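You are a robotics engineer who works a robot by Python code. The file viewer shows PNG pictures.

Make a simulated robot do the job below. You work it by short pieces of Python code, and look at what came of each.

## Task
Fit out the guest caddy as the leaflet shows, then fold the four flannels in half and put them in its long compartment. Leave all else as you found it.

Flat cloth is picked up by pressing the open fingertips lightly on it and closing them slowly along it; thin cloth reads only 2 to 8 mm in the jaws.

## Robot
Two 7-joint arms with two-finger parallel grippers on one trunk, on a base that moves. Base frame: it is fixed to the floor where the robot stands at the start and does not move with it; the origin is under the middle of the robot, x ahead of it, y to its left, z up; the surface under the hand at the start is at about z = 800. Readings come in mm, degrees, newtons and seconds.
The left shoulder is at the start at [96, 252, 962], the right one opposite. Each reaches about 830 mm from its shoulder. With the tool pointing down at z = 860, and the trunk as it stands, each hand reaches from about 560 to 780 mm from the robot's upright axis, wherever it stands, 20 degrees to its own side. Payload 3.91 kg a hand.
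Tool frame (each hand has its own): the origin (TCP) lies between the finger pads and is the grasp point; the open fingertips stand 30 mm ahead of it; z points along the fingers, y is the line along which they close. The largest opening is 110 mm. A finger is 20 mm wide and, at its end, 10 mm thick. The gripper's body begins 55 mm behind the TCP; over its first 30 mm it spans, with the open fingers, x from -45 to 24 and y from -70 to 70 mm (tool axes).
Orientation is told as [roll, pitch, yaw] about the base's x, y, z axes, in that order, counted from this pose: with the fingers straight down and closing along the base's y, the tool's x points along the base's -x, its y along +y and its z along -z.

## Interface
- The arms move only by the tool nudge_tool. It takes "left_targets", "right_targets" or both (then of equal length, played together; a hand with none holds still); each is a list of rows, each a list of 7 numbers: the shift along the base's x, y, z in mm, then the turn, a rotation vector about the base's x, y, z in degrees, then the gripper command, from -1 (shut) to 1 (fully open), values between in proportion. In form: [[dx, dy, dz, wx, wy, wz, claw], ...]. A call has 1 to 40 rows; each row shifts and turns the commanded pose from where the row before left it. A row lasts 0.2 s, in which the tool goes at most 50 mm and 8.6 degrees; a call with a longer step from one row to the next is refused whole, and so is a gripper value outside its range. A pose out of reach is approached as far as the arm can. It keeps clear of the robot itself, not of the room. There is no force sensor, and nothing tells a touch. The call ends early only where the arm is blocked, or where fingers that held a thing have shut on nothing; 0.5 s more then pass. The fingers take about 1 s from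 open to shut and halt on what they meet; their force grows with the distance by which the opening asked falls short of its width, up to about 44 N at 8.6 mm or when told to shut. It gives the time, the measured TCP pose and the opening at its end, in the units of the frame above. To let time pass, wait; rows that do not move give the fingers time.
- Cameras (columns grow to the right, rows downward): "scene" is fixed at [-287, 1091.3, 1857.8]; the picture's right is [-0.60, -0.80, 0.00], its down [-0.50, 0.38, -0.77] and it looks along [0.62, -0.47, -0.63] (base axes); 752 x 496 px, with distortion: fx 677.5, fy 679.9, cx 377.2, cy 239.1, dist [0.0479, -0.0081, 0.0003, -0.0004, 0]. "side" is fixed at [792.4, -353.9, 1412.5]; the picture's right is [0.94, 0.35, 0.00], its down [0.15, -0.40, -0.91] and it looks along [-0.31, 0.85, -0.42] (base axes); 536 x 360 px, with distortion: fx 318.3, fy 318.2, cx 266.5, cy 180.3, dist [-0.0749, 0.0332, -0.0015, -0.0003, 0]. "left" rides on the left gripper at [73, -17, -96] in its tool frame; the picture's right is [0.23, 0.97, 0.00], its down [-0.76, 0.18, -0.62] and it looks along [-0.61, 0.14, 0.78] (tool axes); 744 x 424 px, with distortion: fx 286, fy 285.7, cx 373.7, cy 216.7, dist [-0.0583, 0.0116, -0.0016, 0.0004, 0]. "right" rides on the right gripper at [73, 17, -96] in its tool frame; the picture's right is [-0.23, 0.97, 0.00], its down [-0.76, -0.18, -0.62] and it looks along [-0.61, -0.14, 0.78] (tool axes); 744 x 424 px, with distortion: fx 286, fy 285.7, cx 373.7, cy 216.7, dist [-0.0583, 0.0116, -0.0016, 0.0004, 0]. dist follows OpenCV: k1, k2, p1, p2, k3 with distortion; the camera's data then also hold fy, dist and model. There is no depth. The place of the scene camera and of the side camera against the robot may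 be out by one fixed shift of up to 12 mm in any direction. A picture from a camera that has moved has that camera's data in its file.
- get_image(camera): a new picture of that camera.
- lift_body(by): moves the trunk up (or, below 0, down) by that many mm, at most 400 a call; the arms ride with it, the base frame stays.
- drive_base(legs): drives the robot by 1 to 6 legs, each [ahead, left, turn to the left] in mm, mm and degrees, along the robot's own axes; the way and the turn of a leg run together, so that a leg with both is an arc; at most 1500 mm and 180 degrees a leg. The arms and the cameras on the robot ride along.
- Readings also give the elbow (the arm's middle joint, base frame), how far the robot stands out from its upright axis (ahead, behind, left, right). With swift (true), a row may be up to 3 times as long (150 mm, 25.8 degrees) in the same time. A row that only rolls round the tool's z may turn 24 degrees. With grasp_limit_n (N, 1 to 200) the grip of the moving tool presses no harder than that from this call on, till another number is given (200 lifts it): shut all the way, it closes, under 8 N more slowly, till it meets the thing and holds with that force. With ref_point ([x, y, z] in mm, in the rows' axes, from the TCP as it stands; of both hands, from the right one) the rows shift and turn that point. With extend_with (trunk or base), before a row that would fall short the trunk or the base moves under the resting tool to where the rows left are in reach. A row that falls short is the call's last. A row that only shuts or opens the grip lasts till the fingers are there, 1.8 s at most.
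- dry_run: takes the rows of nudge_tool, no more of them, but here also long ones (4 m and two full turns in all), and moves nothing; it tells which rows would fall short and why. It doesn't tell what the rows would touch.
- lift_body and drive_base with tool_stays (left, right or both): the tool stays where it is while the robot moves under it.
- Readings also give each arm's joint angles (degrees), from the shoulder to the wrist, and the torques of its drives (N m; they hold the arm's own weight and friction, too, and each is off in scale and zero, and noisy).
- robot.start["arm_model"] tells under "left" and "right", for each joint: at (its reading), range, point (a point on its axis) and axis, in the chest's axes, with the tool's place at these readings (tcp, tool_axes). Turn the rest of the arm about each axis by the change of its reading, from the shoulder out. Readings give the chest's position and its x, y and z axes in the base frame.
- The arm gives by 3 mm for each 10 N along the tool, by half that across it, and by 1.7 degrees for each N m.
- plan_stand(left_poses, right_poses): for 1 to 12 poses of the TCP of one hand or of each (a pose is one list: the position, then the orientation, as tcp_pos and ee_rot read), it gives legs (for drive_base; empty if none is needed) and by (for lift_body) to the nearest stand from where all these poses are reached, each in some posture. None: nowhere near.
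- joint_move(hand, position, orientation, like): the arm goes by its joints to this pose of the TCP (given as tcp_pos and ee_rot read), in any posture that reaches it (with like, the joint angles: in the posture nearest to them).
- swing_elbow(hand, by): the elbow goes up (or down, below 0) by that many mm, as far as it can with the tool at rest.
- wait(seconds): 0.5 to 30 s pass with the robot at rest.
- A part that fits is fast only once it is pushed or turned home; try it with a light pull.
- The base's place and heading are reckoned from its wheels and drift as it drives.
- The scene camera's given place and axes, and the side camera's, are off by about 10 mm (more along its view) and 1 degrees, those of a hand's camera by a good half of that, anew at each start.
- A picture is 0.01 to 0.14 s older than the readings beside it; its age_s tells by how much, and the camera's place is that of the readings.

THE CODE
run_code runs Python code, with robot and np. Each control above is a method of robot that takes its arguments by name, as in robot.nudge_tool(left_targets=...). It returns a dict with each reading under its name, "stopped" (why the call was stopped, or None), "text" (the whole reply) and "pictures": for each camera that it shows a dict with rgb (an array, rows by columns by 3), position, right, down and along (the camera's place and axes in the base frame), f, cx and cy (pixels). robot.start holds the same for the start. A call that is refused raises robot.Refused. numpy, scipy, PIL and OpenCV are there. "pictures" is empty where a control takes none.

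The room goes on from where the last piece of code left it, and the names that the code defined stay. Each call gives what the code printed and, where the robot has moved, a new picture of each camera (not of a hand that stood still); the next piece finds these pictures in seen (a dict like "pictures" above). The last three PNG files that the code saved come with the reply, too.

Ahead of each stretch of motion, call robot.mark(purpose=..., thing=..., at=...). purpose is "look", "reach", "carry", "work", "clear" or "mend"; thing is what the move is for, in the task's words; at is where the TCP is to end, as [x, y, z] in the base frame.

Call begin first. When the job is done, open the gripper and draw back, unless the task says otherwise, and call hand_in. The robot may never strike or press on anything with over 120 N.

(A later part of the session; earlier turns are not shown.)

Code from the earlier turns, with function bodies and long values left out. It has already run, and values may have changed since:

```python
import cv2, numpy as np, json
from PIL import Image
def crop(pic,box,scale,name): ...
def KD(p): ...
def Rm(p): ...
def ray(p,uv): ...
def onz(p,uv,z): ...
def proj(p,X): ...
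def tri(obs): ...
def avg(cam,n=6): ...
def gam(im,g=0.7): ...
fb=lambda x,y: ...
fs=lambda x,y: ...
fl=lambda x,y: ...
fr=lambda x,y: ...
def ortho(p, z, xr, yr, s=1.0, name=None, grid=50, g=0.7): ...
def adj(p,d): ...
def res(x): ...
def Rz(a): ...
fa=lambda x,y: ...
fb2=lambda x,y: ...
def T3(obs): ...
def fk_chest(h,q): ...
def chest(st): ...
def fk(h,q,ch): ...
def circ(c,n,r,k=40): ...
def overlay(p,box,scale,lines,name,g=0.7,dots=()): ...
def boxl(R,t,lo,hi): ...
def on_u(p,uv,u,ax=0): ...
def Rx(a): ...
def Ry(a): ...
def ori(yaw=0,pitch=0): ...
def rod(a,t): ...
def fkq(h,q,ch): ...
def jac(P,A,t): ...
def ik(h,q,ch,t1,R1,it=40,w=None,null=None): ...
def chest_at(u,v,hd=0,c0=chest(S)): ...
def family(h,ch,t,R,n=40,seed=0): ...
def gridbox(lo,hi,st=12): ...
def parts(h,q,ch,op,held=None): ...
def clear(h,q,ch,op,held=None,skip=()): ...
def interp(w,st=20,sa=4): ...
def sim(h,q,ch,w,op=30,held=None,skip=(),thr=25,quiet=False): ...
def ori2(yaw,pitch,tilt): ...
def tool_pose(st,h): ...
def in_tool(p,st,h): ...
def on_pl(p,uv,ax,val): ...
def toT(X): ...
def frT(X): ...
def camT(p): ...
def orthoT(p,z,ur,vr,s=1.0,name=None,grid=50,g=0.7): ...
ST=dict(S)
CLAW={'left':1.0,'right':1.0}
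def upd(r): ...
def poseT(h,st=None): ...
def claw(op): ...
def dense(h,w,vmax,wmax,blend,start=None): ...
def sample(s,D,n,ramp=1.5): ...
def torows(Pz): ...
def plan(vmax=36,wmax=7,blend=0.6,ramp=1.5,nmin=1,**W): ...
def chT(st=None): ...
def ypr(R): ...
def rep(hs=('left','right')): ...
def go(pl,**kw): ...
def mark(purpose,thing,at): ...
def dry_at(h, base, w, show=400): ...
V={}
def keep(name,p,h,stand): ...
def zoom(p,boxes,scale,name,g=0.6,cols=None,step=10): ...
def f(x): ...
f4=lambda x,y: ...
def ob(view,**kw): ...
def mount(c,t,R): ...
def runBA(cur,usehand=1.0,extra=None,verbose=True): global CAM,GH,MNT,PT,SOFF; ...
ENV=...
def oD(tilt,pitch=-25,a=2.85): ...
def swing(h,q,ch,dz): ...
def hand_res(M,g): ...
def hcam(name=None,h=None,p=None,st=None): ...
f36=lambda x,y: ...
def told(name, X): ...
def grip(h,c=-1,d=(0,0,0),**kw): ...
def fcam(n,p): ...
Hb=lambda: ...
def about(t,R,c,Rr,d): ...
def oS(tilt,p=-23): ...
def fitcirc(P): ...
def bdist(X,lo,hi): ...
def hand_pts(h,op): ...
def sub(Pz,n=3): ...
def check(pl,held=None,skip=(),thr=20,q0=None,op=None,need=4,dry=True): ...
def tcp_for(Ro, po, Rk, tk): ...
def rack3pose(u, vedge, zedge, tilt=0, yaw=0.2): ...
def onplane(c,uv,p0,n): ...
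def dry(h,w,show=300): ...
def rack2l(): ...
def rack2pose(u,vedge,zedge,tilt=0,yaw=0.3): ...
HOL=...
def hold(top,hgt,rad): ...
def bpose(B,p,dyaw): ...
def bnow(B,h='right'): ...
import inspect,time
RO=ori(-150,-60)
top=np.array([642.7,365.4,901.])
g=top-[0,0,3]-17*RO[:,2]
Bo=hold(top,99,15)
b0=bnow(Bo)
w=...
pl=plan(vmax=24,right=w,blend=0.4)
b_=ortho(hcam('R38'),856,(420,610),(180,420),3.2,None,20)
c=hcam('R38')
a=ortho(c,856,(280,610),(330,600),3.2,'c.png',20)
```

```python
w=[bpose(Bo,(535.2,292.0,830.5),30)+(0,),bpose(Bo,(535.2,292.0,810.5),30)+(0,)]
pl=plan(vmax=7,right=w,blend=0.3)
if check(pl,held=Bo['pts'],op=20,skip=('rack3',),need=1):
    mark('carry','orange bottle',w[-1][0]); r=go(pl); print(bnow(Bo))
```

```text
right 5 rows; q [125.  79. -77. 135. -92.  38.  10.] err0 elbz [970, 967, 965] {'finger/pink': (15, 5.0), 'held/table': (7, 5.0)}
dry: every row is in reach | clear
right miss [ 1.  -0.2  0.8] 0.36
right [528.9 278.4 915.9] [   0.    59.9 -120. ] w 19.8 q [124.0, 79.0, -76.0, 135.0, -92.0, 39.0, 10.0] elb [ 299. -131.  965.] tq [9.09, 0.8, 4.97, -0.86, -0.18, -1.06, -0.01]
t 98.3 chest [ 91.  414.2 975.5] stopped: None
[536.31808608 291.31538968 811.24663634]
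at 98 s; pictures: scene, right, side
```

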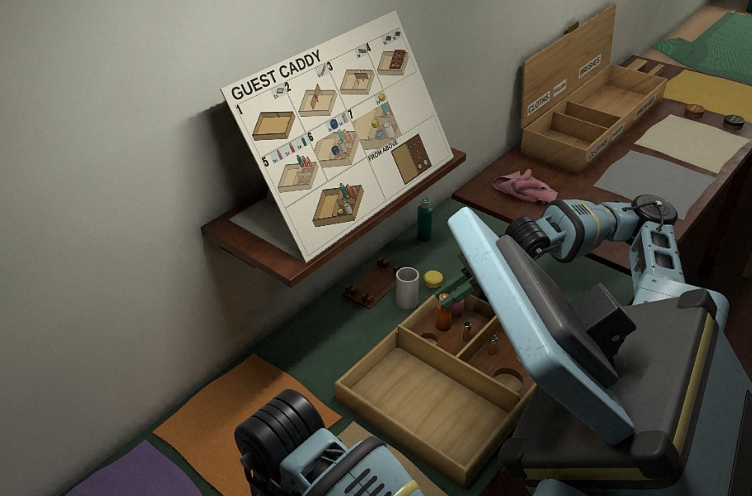

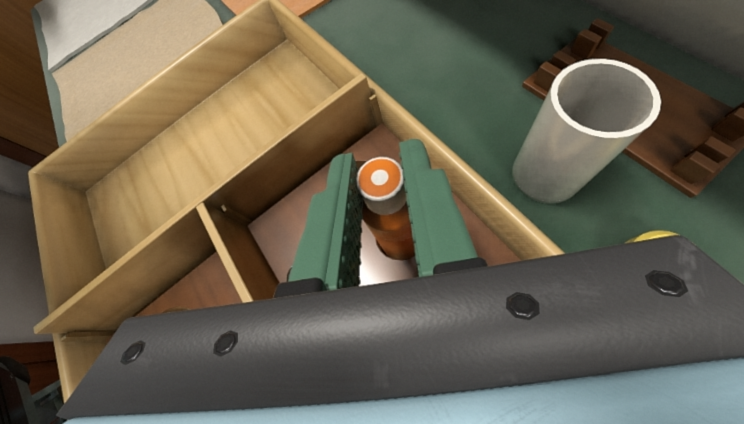

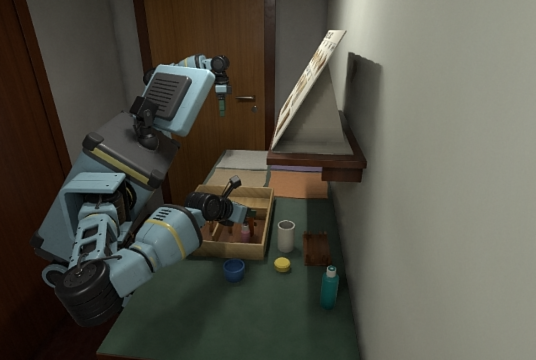

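```python
ENV['orange']=((535,291.5,803.5),(15,910))
RT=ori(-172,-45); tz=RT[:,2]; topT=np.array([769,46.5,916.5]); g=topT-[0,0,3]-17*tz
t0,R0_=poseT('right')
w=[(t0+[-4,-8,36],R0_,36),((560,140,962),ori(-145,-52),40),(g-48*tz,RT,40)]
CL=CLAW['right']; CLAW['right']=claw(36)
pl=plan(vmax=42,right=w)
ok=check(pl,op=36,need=2,thr=25)
CLAW['right']=CL
R2=ori(-130,-45)
print(dry('right',[(g-48*tz,RT),(g,RT),(g+[-60,0,30],RT),((560,120,1030),ori(-150,-45)),((520,250,1046),R2),((526,334,1040),R2),((526,334,932),R2)]))
sim('right',np.array(ST['right_joint angles'],float),chT(),[a[:2] for a in w]+[(g,RT),(g+[-60,0,30],RT),((560,100,1020),ori(-150,-45)),((520,250,1046),R2),((526,334,1040),R2),((526,334,932),R2)],op=36,thr=30)
if ok:
    mark('clear','orange bottle',w[0][0]); grip('right',claw(36))
    pl=plan(vmax=42,right=w); mark('reach','teal bottle',g); r=go(pl)
    keep('R39',avg('right'),'right',1); c=hcam('R39')
    L=[circ(topT,(0,0,1),10.5),circ(topT-[0,0,113],(0,0,1),17.7)]
    overlay(c,(290,80,490,260),5,L,'a.png')
```

```text
right 11 rows; q [ 132.   72.  -73.   94. -106.   70.   25.] err0 elbz [964, 974, 975, 979, 982] {'finger/pink': (15, 0.0), 'finger/orange': (0, 1.0)}
dry: every row is in reach | TOO CLOSE
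every row is in reach
0 [525. 270. 952.] q [128.  79. -73. 134. -85.  43.   9.] elb [ 295. -133.  973.] err0 {'finger/pink': 29, 'finger/orange': 1}
1 [560. 140. 962.] q [132.  90. -70. 129. -90.  58.  19.] elb [ 235. -154.  975.] err0 {'finger/orange': 19}
2 [723.  40. 959.] q [ 132.   72.  -73.   94. -106.   70.   25.] elb [ 334. -110.  983.] err0 {'finger/tealcap': 27}
3 [757.  45. 926.] q [ 129.   68.  -75.   88. -107.   64.   24.] elb [354. -96. 975.] err0 {'finger/teal': 0, 'finger/tealcap': 6}
4 [697.  45. 956.] q [ 132.   75.  -73.  101. -106.   70.   29.] elb [ 316. -121.  980.] err0 {'finger/teal': 7, 'finger/tealcap': 4}
5 [ 560.  100. 1020.] q [140.  86. -65. 119. -83.  78.  18.] elb [ 257. -147.  987.] err0 {}
6 [ 520.  250. 1046.] q [143.  67. -63. 123. -78.  78.  23.] elb [ 344.  -99. 1017.] err0 {}
7 [ 526.  334. 1040.] q [144.  54. -67. 122. -86.  77.  35.] elb [ 400.  -42. 1037.] err0 {}
8 [526. 334. 932.] q [ 133.   59.  -74.  133. -101.   67.   39.] elb [390. -63. 988.] err0 {'finger/orange': 14}
at 98 s; pictures: scene, side
```

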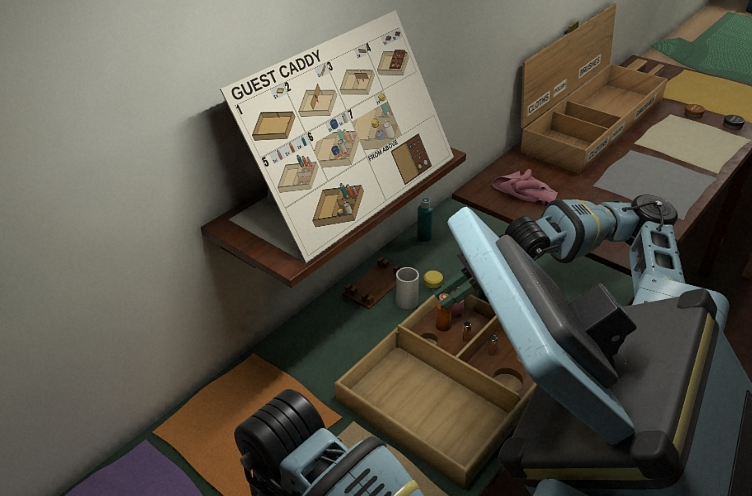

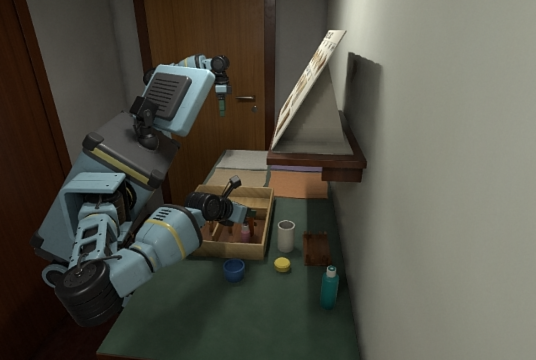

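```python
ENV['orange']=((535,291.5,803.5),(15,890)); ENV['orangecap']=((535,291.5,803.5),(10.5,910))
mark('clear','orange bottle',w[0][0]); grip('right',claw(40))
w=[(t0+[-4,-8,36],R0_,40),((560,140,962),ori(-145,-52),40),(g-48*tz,RT,40)]
pl=plan(vmax=42,right=w)
if check(pl,op=40,need=2,thr=25):
    mark('reach','teal bottle',g); r=go(pl)
    keep('R39',avg('right'),'right',1); c=hcam('R39')
    L=[circ(topT,(0,0,1),10.5),circ(topT-[0,0,113],(0,0,1),17.7)]
    overlay(c,(290,80,490,260),5,L,'a.png')
```

```text
right [528.8 278.3 915.7] [   0.3   60.4 -119.7] w 39.8 q [124.0, 79.0, -76.0, 135.0, -92.0, 38.0, 10.0] elb [ 297. -132.  965.] tq [9.15, 0.8, 4.69, -0.77, -0.14, -0.85, 0.03]
t 98.9 chest [ 90.9 414.2 975.5] stopped: None
right 11 rows; q [ 132.   72.  -73.   94. -106.   70.   25.] err0 elbz [964, 974, 975, 979, 982] {'finger/pink': (15, 0.0), 'finger/orange': (5, 0.0), 'finger/orangecap': (3, 1.3)}
dry: every row is in reach | clear
right miss [-0.2  0.1 -0.4] 0.6
right [723.3  40.2 959.1] [  -0.6   44.6 -172.3] w 39.8 q [133.0, 72.0, -74.0, 93.0, -105.0, 70.0, 25.0] elb [ 334. -110.  983.] tq [13.11, -1.96, 5.29, 0.32, -0.4, -0.66, 0.04]
t 101.5 chest [ 91.3 414.1 974.4] stopped: None
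at 102 s; pictures: scene, right, side, a.png
```

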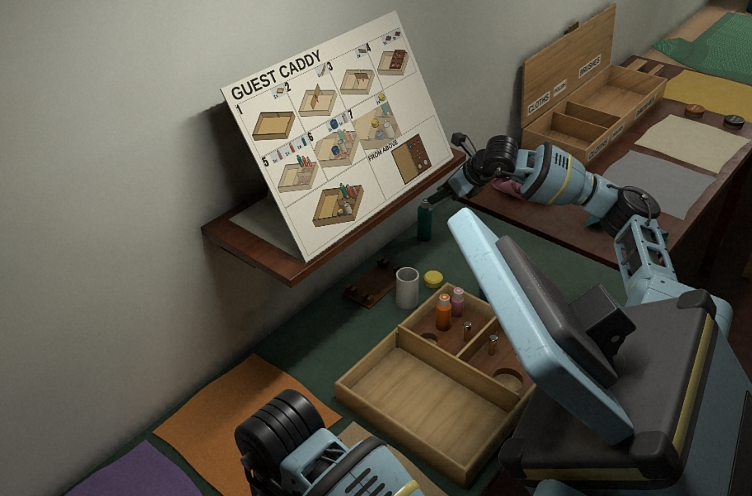

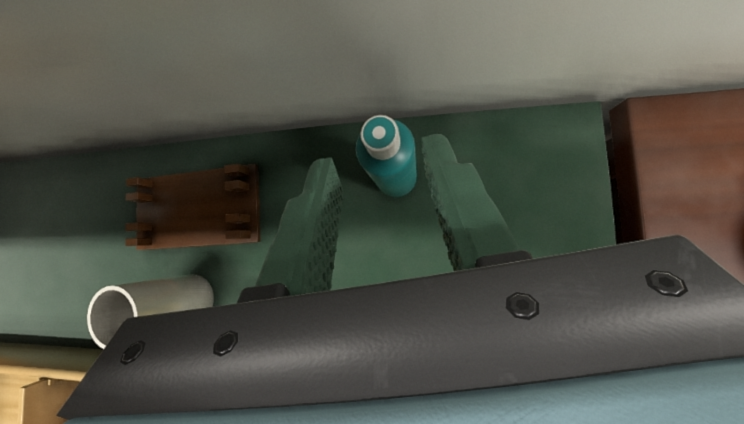

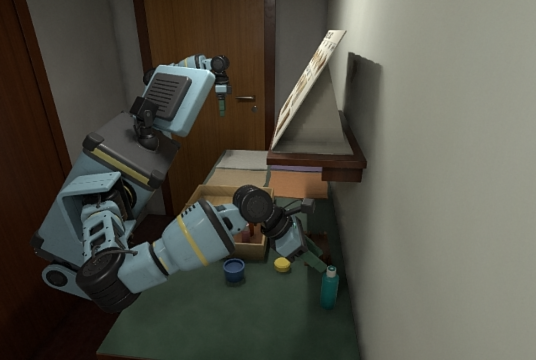

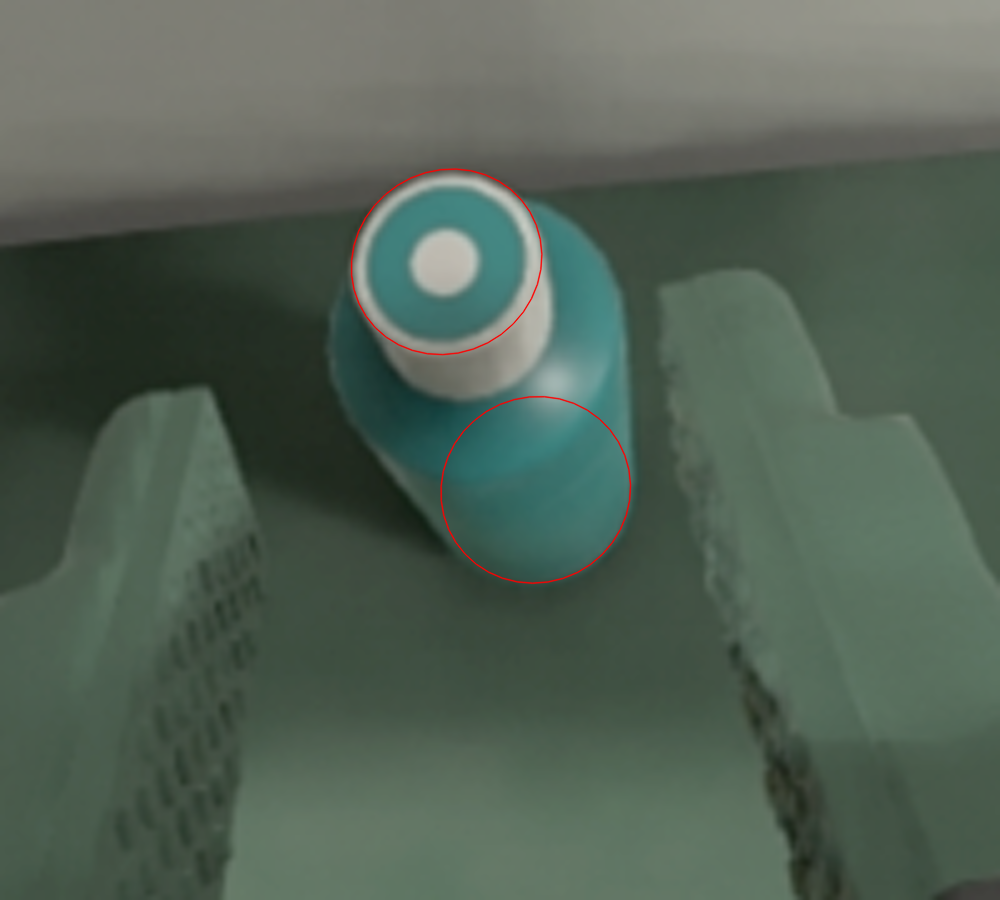

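```python
topT=np.array([769,46.7,916.3]); g=topT-[0,0,1.8]-17*RT[:,2]
pl=plan(vmax=18,right=[(g,RT,40)])
if check(pl,op=40,need=0.5,thr=25):
    mark('reach','teal bottle',g); r=go(pl); grip('right',grasp_limit_n=24)
    keep('R40',avg('right'),'right',1); c=hcam('R40')
    L=[circ(topT,(0,0,1),10.3),circ(topT-[0,0,113],(0,0,1),17.7)]
    overlay(c,(300,100,480,280),5,L,'a.png')
```

```text
right 5 rows; q [ 130.   68.  -76.   88. -107.   64.   24.] err0 elbz [982, 978, 975] {'finger/teal': (2, 5.0), 'finger/tealcap': (8, 3.7)}
dry: every row is in reach | clear
right miss [-0.1  0.5 -0. ] 0.26
right [757.   45.6 926.5] [ 1.000e-01  4.480e+01 -1.718e+02] w 39.8 q [129.0, 68.0, -75.0, 88.0, -107.0, 65.0, 23.0] elb [354. -95. 974.] tq [13.63, -1.06, 5.63, 0.53, -0.39, -0.76, 0.04]
t 102.9 chest [ 91.3 414.1 974.4] stopped: None
right [757.1  45.  927. ] [   0.2   45.5 -171.8] w 20.2 q [129.0, 68.0, -75.0, 88.0, -108.0, 64.0, 24.0] elb [353. -97. 974.] tq [13.44, -0.54, 5.62, 0.12, -0.18, -0.78, 0.0]
t 104.3 chest [ 91.3 414.1 974.4] stopped: None
at 104 s; pictures: scene, right, side, a.png
```

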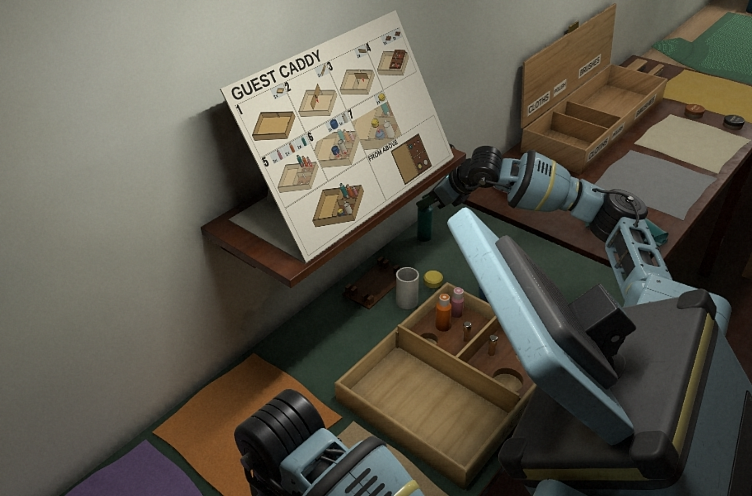

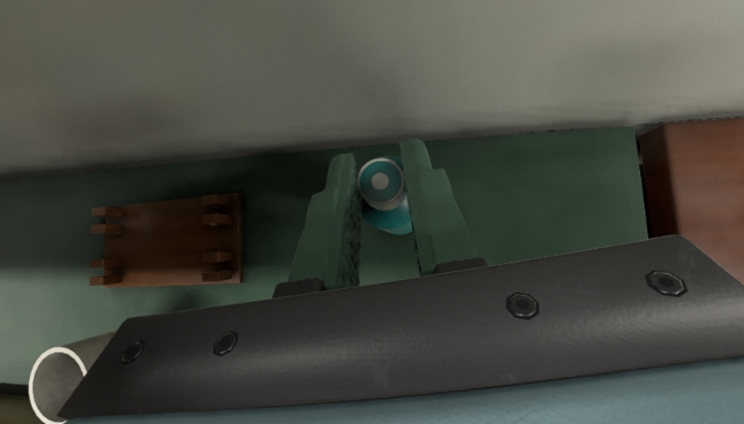

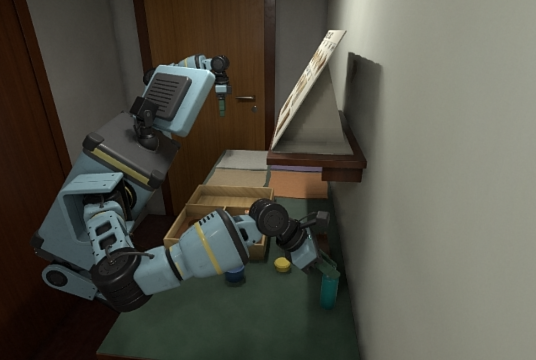

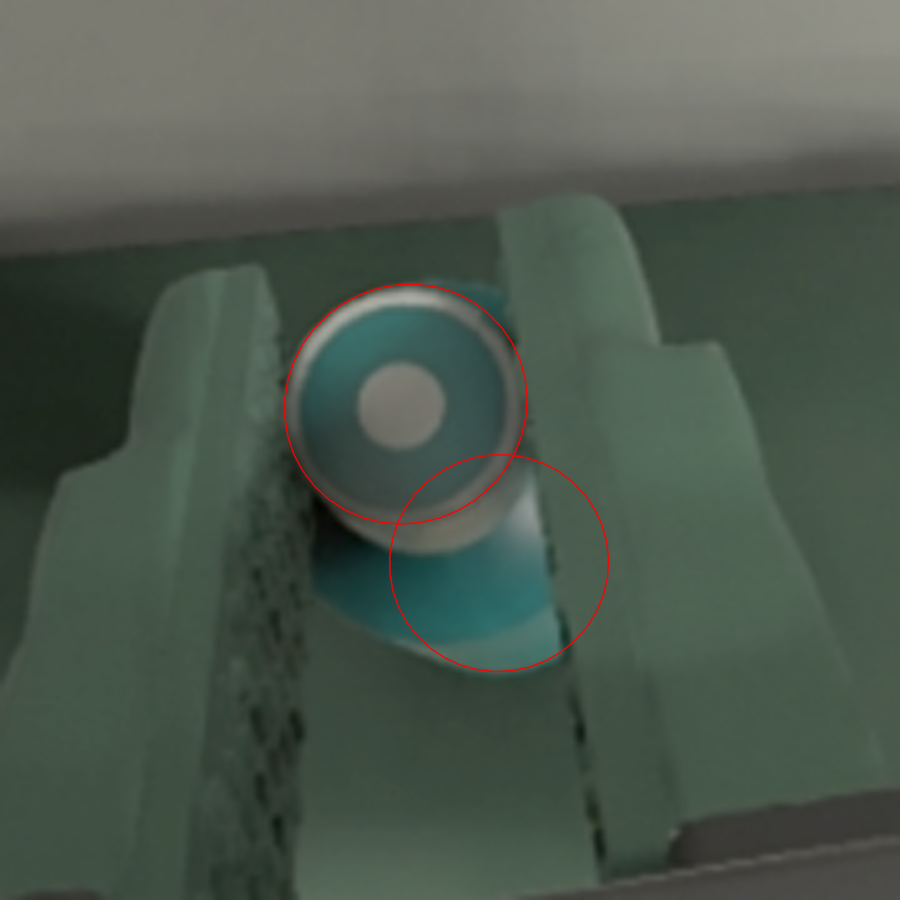

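```python
Bt=hold(topT+[-.2,.2,0],113,17.7); b0=bnow(Bt); print(b0)
del ENV['teal'],ENV['tealcap']
dy=52
w=[bpose(Bt,b0+[-12,0,25],0)+(0,),bpose(Bt,(590,70,890),18)+(0,),bpose(Bt,(540,180,924),40)+(0,),bpose(Bt,(530,290,926),dy)+(0,),bpose(Bt,(534,344,920),dy)+(0,),bpose(Bt,(534.8,343.7,860),dy)+(0,),bpose(Bt,(534.8,343.7,834),dy)+(0,)]
pl=plan(vmax=34,right=w,blend=0.5)
if check(pl,held=Bt['pts'],op=20,skip=(('held','table'),),need=4,thr=28):
    mark('carry','teal bottle',w[-1][0]); r=go(pl); print(bnow(Bt))
    keep('R41',avg('right'),'right',1); c=hcam('R41'); b=bnow(Bt)
    L=[(circ(b+[0,0,113],(0,0,1),10.3),(0,255,0)),(circ(b,(0,0,1),17.7),(0,255,0))]+[circ((534.8,343.7,827.5),(0,0,1),19.8)]
    overlay(c,(320,130,460,270),7,L,'a.png')
    ortho(c,856,(420,610),(260,580),3.2,'b.png',20)
```

```text
[768.8  46.9 803.3]
right 19 rows; q [134.  60. -71. 127. -89.  64.  22.] err0 elbz [973, 982, 982, 989, 1006, 1024, 996, 991] {'held/longIn': (16, 17.3), 'held/rack3': (6, 19.0), 'held/orange': (18, 16.7), 'held/orangecap': (11, 15.3)}
dry: every row is in reach | clear
right miss [-0.7  0.1 -0.8] 0.44
right [528.4 333.4 956.9] [   0.3   45.1 -119.9] w 20.0 q [135.0, 60.0, -72.0, 127.0, -89.0, 64.0, 22.0] elb [386. -66. 996.] tq [13.03, -2.28, 4.96, -2.63, -0.32, -0.76, 0.0]
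t 108.6 chest [ 91.2 414.1 974.9] stopped: None
[533.87423007 342.98061419 833.12004929]
at 109 s; pictures: scene, right, side, a.png, b.png
```

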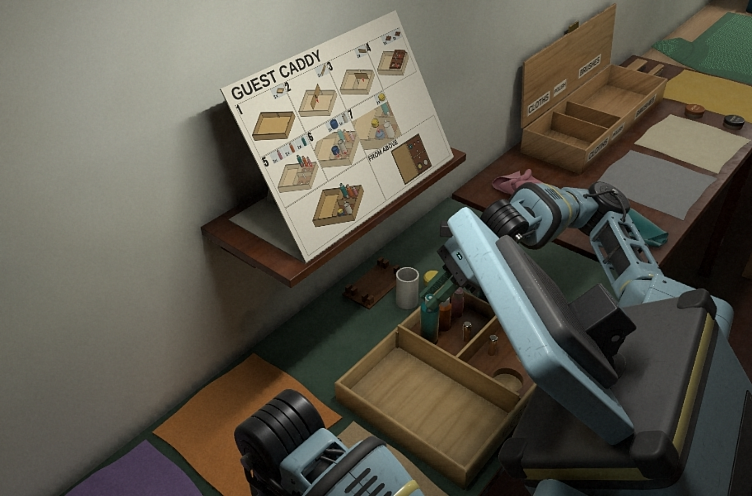

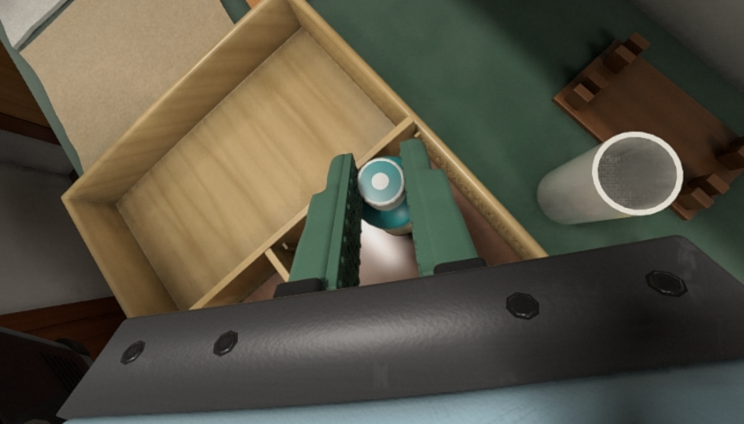

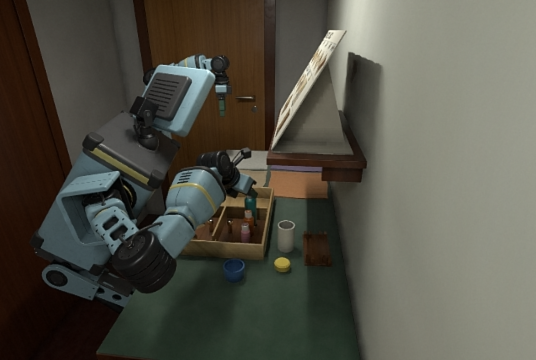

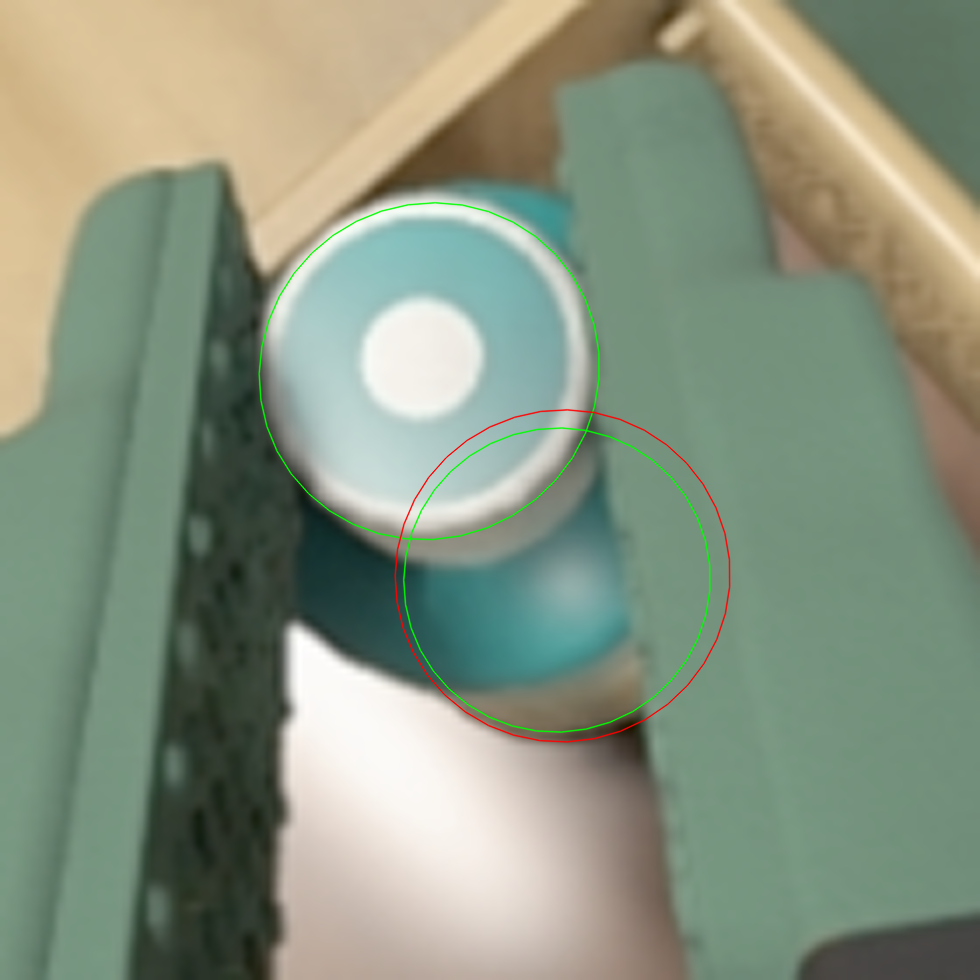

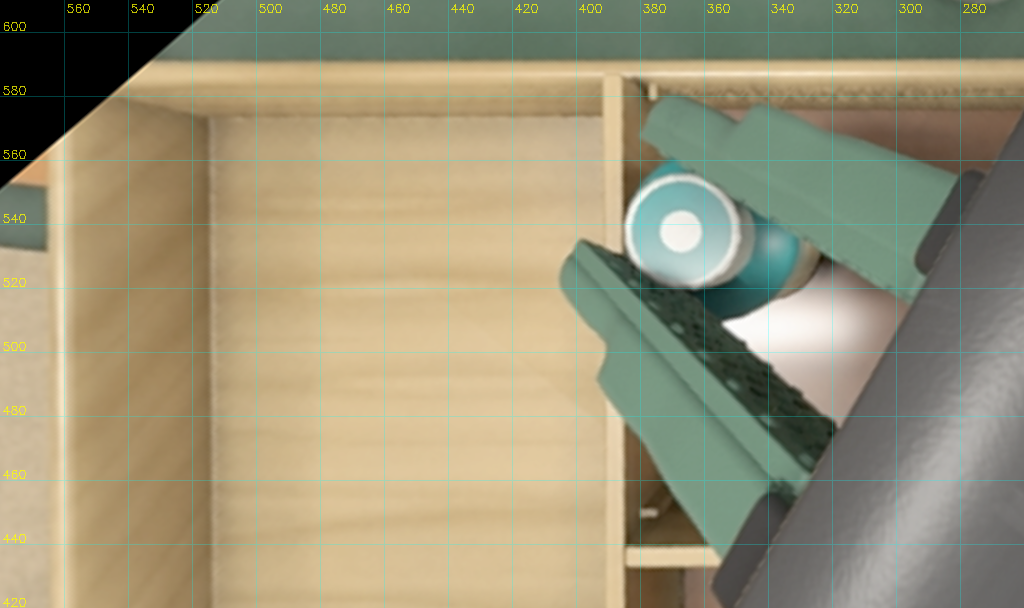

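```python
w=[bpose(Bt,(535.0,343.9,830),dy)+(0,),bpose(Bt,(535.0,343.9,810.6),dy)+(0,)]
pl=plan(vmax=7,right=w,blend=0.3)
if check(pl,held=Bt['pts'],op=20,skip=('rack3',),need=1):
    mark('carry','teal bottle',w[-1][0]); r=go(pl); print(bnow(Bt))
```

```text
right 5 rows; q [132.  61. -74. 129. -92.  61.  22.] err0 elbz [995, 989, 985] {'held/table': (7, 5.0), 'held/longIn': (16, 4.7), 'held/orange': (18, 0.0)}
dry: every row is in reach | clear
right miss [ 1.2 -0.3 -0. ] 0.41
right [530.4 333.2 934.3] [-1.000e-01  4.580e+01 -1.202e+02] w 20.0 q [132.0, 61.0, -74.0, 129.0, -92.0, 61.0, 22.0] elb [383. -71. 984.] tq [12.04, -0.65, 5.22, -1.55, -0.42, -0.86, 0.03]
t 109.8 chest [ 91.2 414.1 974.9] stopped: None
[536.12001881 344.38160488 810.66534305]
at 110 s; pictures: scene, right, side
```

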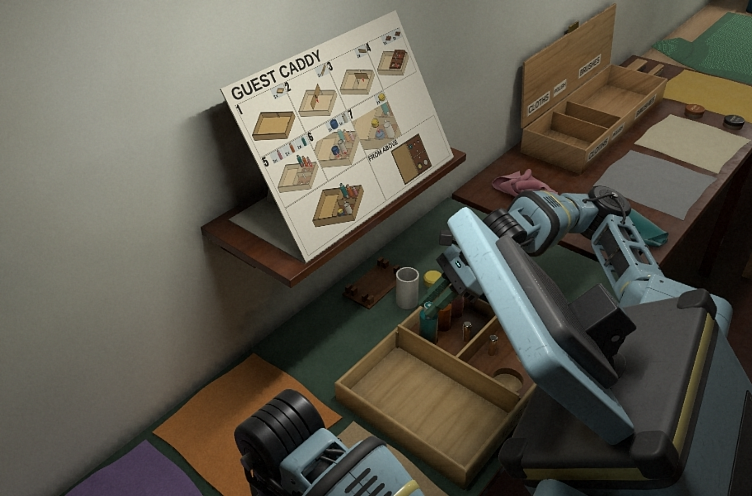

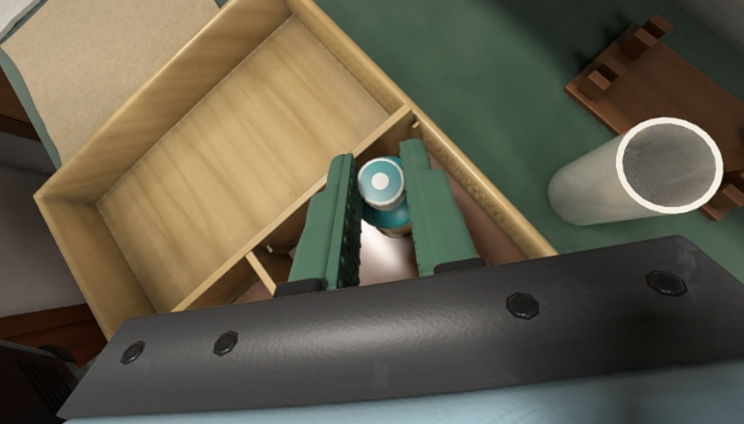

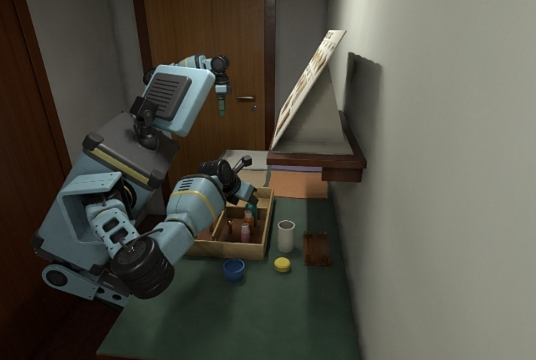

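```python
def views(P,half=60,n=12,name='a.png',lines=(),sc=None,g=0.7):
    vs=[]
    for k in V:
        try: cc=hcam(k)
        except Exception as e: continue
        p=proj(cc,P)[0]; d=np.linalg.norm(np.array(cc['position'])-P)
        if 30<p[0]<714 and 30<p[1]<394 and (p[1]<230): vs.append((k,p,d))
    print([(k,p.round(0).tolist(),int(d)) for k,p,d in vs])
    tiles=[]
    for k,p,d in vs[-n:]:
        cc=hcam(k); hw=int(286*half/d); x,y=int(p[0]),int(p[1])
        x=min(max(x,hw),744-hw); y=min(max(y,hw),424-hw)
        overlay(cc,(x-hw,y-hw,x+hw,y+hw),4,list(lines),'/tmp/t.bmp',g=g); im=cv2.resize(np.array(Image.open('/tmp/t.bmp')),(400,400),interpolation=cv2.INTER_CUBIC); cv2.putText(im,k,(4,16),0,0.6,(255,255,0),1); tiles.append(im)
    while len(tiles)%4: tiles.append(tiles[0]*0)
    Image.fromarray(np.concatenate([np.concatenate(tiles[i:i+4],1) for i in range(0,len(tiles),4)],0)).save(name)
views(np.array([521,126.6,825]),name='a.png',g=0.55)
views(np.array([649,171,815]),name='b.png',half=45,n=8)
```

```text
[('L0', [218.0, 103.0], 415), ('R1', [45.0, 121.0], 535), ('R26', [160.0, 99.0], 264), ('R27', [64.0, 107.0], 246), ('R28', [62.0, 107.0], 248)]
[('L0', [278.0, 188.0], 452), ('R0', [621.0, 96.0], 461), ('R1', [138.0, 200.0], 547), ('R33', [468.0, 169.0], 218), ('R34', [482.0, 210.0], 196)]
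at 110 s; pictures: a.png, b.png
```

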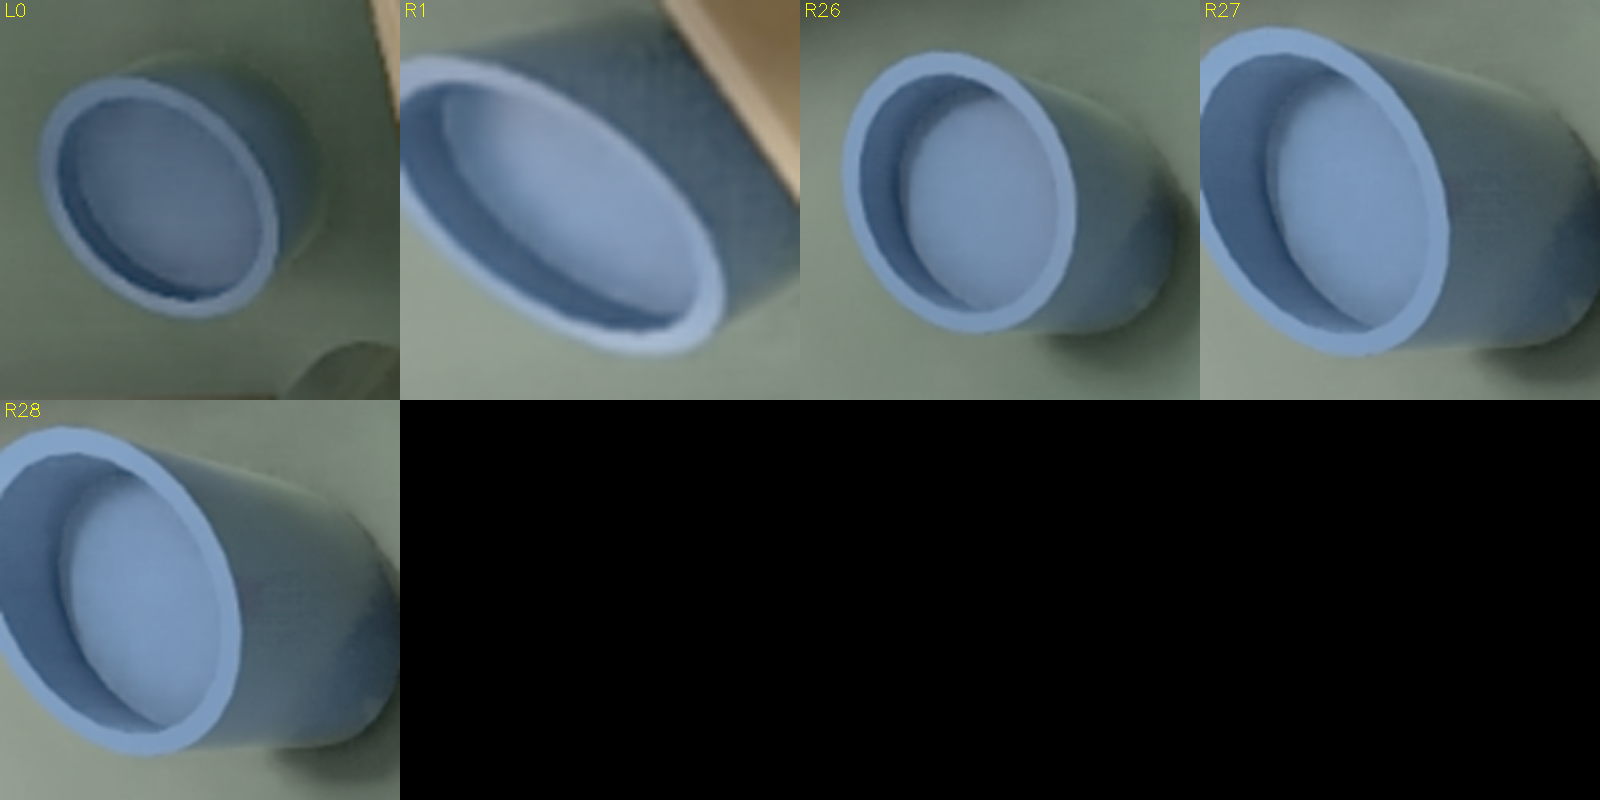

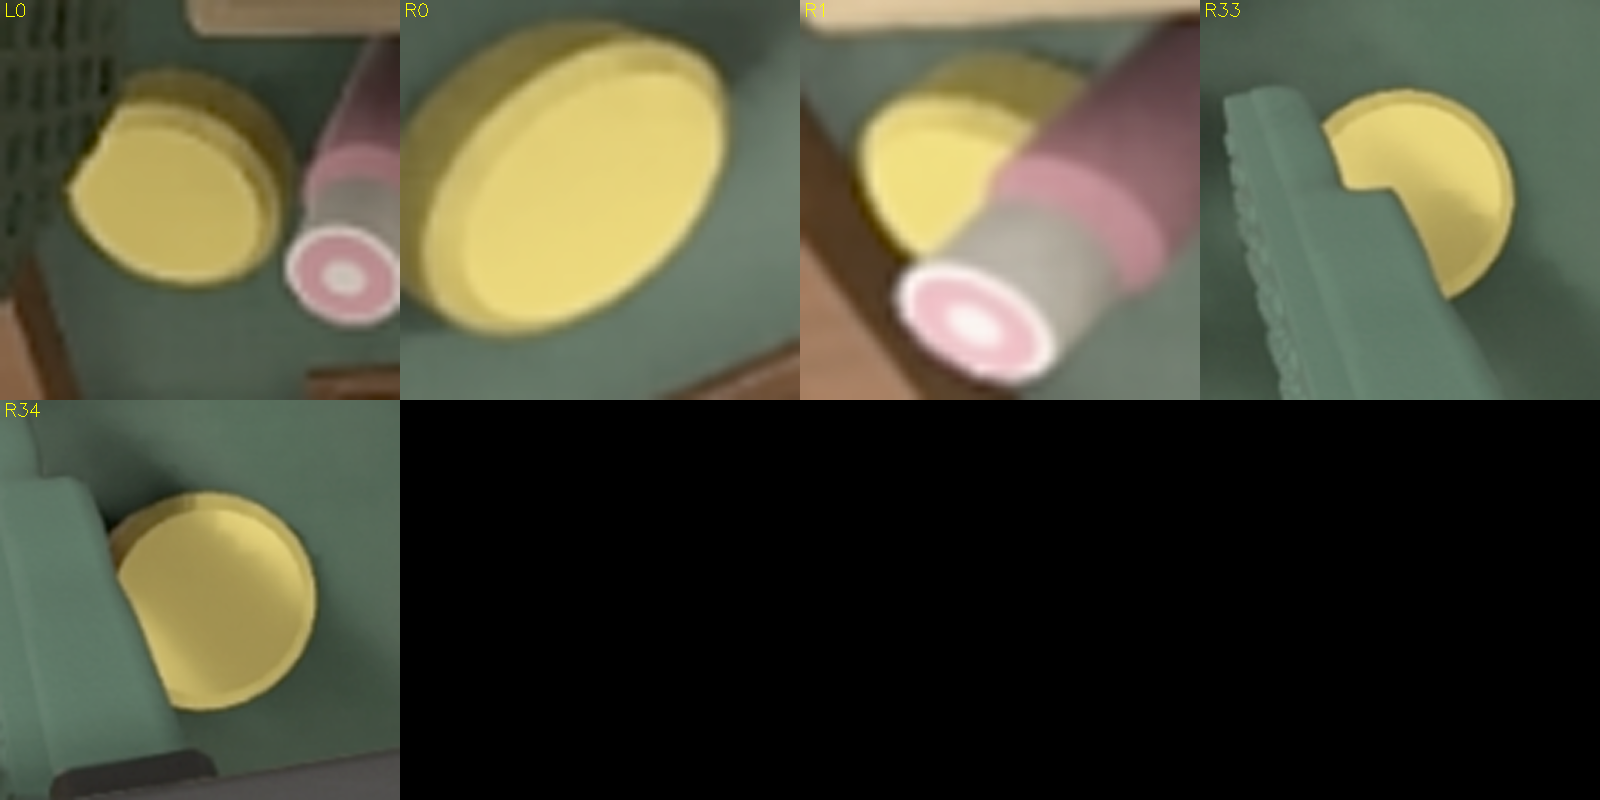

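```python
sd=avg('side',8); sc=avg('scene',8)
zoom(sd,[(0,0,300,360)],3,'a.png',g=0.45,step=20)
print({k:v for k,v in ST.items() if 'stand' in k or 'out' in k or 'chest' in k})
print(ST['text'][:1500])
for base in [(-110,330,0),(-130,330,0),(-150,330,0),(-130,380,0),(-130,400,5)]:
    print(base)
    Rd=ori(-150,-20); Rd2=ori(-95,-20)
    print(' dish',dry_at('right',base,[((500,200,990),ori(-135,-30)),((515,123,900),Rd),((515,123,845),Rd),((515,123,910),Rd),((400,220,920),ori(-110,-20)),((352,325,920),Rd2),((352,325,853),Rd2)],200))
    Rt=ori(-160,-45); Rt2=ori(-95,-45)
    print(' tumb',dry_at('right',base,[((500,200,990),ori(-135,-30)),((610,245,920),Rt),((642,258,885),Rt),((620,170,910),ori(-150,-45)),((420,170,965),ori(-110,-45)),((352,240,965),Rt2),((352,240,893),Rt2)],200))
    Rs=ori(-175,-25)
    print(' soap',dry_at('right',base,[((500,200,990),ori(-135,-30)),((620,165,880),Rs),((640,170,840),Rs),((560,140,900),Rs),((400,250,960),ori(-160,-25)),((344,327,940),ori(-160,-25)),((344,327,878),ori(-160,-25))],200))
```

```text
{'stands out': [530.0, 320.0, 560.0, 600.0], 'chest position': [-15.2, 423.7, 974.9], 'chest axes': [[0.7189, 0.3291, -0.6123], [-0.4162, 0.9093, 0.0], [0.5568, 0.2549, 0.7906]], "right joints allow a turn about the tool's z of": [150.0, -190.0]}
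clock: 109.8
left_tcp_pos: [93.1, 955.6, 1087.7]
left_ee_rot: [-0.4, 0.1, 25.0]
left_width: 110.0
left_joint angles: [42.8, 134.6, 12.4, 95.1, 137.2, -100.0, 13.0]
left_joint torques: [6.07, 10.25, 5.44, -4.64, 0.09, -0.03, -0.1]
left_elbow: [-194.8, 874.2, 1203.0]
right_tcp_pos: [430.3, 455.2, 934.3]
right_ee_rot: [-0.1, 45.8, -105.7]
right_width: 20.0
right_joint angles: [131.7, 60.9, -73.5, 128.8, -91.9, 61.2, 22.4]
right_joint torques: [12.04, -0.65, 5.22, -1.55, -0.42, -0.86, 0.03]
right_elbow: [388.0, 27.3, 984.2]
right joints allow a turn about the tool's z of: [150.0, -190.0]
trunk travel left (down, up): [-221.0, 293.0]
robot x, y, heading: [-87.1, 391.1, 24.5]
stands out: [530.0, 320.0, 560.0, 600.0]
chest position: [-15.2, 423.7, 974.9]
chest axes: [[0.7189, 0.3291, -0.6123], [-0.4162, 0.9093, 0.0], [0.5568, 0.2549, 0.7906]]
(-110, 330, 0)
 dish every row is in reach
 tumb every row is in reach
 soap every row is in reach
(-130, 330, 0)
 dish every row is in reach
 tumb every row is in reach
 soap every row is in reach
(-150, 330, 0)
 dish every row is in reach
 tumb every row is in reach
 soap every row is in reach
(-130, 380, 0)
 dish every row is in reach
 tumb every row is in reach
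 soap every row is in reach
(-130, 400, 5)
 dish every row is in reach
 tumb every row is in reach
 soap every row is in reach
at 110 s; pictures: scene, side, a.png
```

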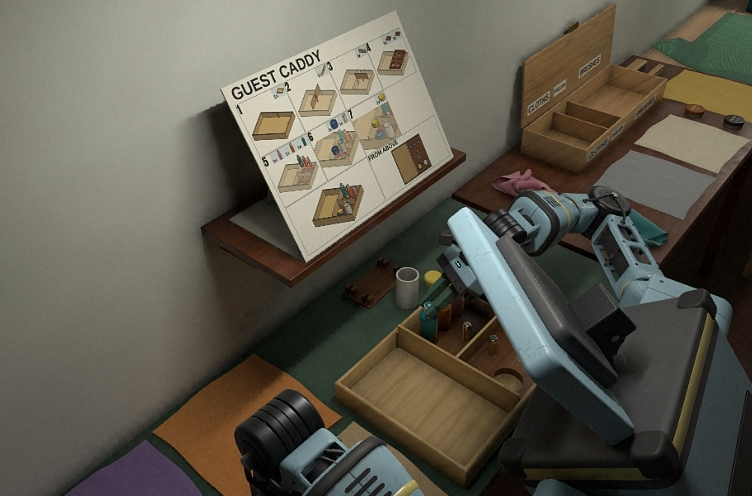

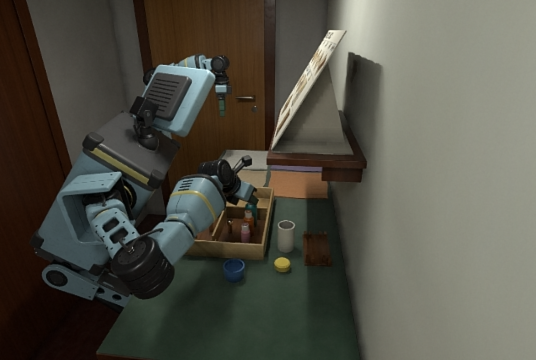

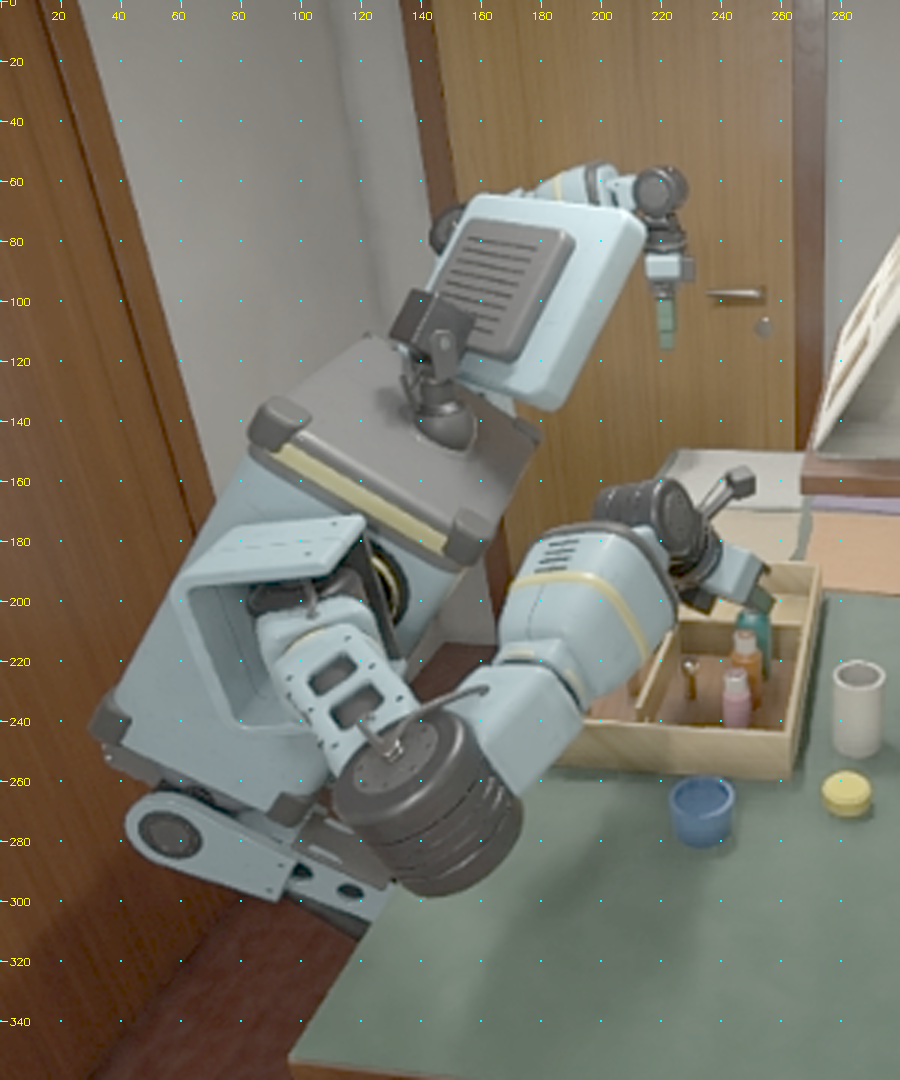

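```python
c=fcam('sd',sd)
print(onz(c,[(147,214),(163,215),(80,300),(35,355),(55,330)],0).round(0))
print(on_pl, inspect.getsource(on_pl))
print(toT(c['position']) if False else np.round(c['position']))
o=np.array(c['position'])
for uv in [(245,97),(254,108),(265,60),(150,100),(110,40)]:
    d=ray(c,[uv])[0]
    print(uv,[(v,(o+d*(v-o[1])/d[1]).round(0).tolist()) for v in (1115,1500,2000)])
```

```text
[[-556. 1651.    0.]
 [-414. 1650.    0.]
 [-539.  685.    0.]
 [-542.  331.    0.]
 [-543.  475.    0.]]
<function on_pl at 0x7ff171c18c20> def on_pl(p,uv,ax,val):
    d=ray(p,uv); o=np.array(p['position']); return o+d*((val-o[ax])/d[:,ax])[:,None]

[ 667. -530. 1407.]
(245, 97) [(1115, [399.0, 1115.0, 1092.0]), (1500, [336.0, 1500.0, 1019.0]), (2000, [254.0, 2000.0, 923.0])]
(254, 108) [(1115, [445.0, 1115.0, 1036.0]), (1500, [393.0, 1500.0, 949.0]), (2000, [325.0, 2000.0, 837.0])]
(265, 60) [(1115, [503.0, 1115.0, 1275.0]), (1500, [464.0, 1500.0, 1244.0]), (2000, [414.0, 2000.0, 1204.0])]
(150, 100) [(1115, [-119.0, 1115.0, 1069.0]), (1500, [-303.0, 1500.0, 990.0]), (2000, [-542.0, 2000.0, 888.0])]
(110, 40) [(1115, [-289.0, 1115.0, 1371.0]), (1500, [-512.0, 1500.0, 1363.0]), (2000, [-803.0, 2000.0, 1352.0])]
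at 110 s; pictures: none, as the robot has not moved
```

```python
ENV['teal']=((535,344,803.5),(18,904)); ENV['tealcap']=((535,344,803.5),(10.5,924))
ENV['side']=((-1000,1560,0),(900,1800,2500)); ENV['rear']=((-900,-2000,0),(-500,2000,2500))
RD=ori(-135,-25); tz=RD[:,2]; dirh=np.array([tz[0],tz[1],0]); dirh/=np.linalg.norm(dirh)
topD=np.array([521.5,126.6,838.]); g=topD-8*dirh+[0,0,-14+31.4]
t0,R0_=poseT('right')
w=[(t0+[-4,-7,38],R0_,40),((510,210,962),ori(-128,-35),60),(g-55*tz,RD,78)]
mark('clear','teal bottle',w[0][0]); grip('right',claw(40))
pl=plan(vmax=40,right=w)
ok=check(pl,need=1,thr=25); print(dry('right',[a[:2] for a in w]+[(g,RD),(g+[0,0,70],RD)]))
if ok:
    mark('reach','soap dish',g); r=go(pl)
    keep('R42',avg('right'),'right',1); c=hcam('R42')
    L=[circ(topD,(0,0,1),28.5),circ(topD-[0,0,34.5],(0,0,1),28.5)]
    overlay(c,(290,90,490,290),5,L,'a.png')
```

```text
right [530.5 333.2 934.4] [-1.000e-01  4.580e+01 -1.202e+02] w 40.0 q [132.0, 61.0, -74.0, 129.0, -92.0, 61.0, 22.0] elb [383. -71. 984.] tq [11.7, -1.13, 4.75, -1.78, -0.25, -0.71, 0.01]
t 110.4 chest [ 91.1 414.1 974.9] stopped: None
right 9 rows; q [134.  90. -73. 128. -77.  83.   5.] err0 elbz [984, 997, 985, 974, 974] {'finger/orangecap': (23, 0.0), 'finger/teal': (2, 0.0), 'finger/tealcap': (7, 1.3)}
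dry: every row is in reach | clear
every row is in reach
right miss [-1.7  0.1  0.3] 0.58
right [497.7 104.6 905.5] [  -0.2   24.8 -134.6] w 79.0 q [133.0, 90.0, -72.0, 128.0, -77.0, 84.0, 4.0] elb [ 234. -154.  974.] tq [7.24, -2.76, 4.58, -1.95, -0.05, -0.43, 0.06]
t 112.8 chest [ 91.3 414.1 974.5] stopped: None
at 113 s; pictures: scene, right, side, a.png
```

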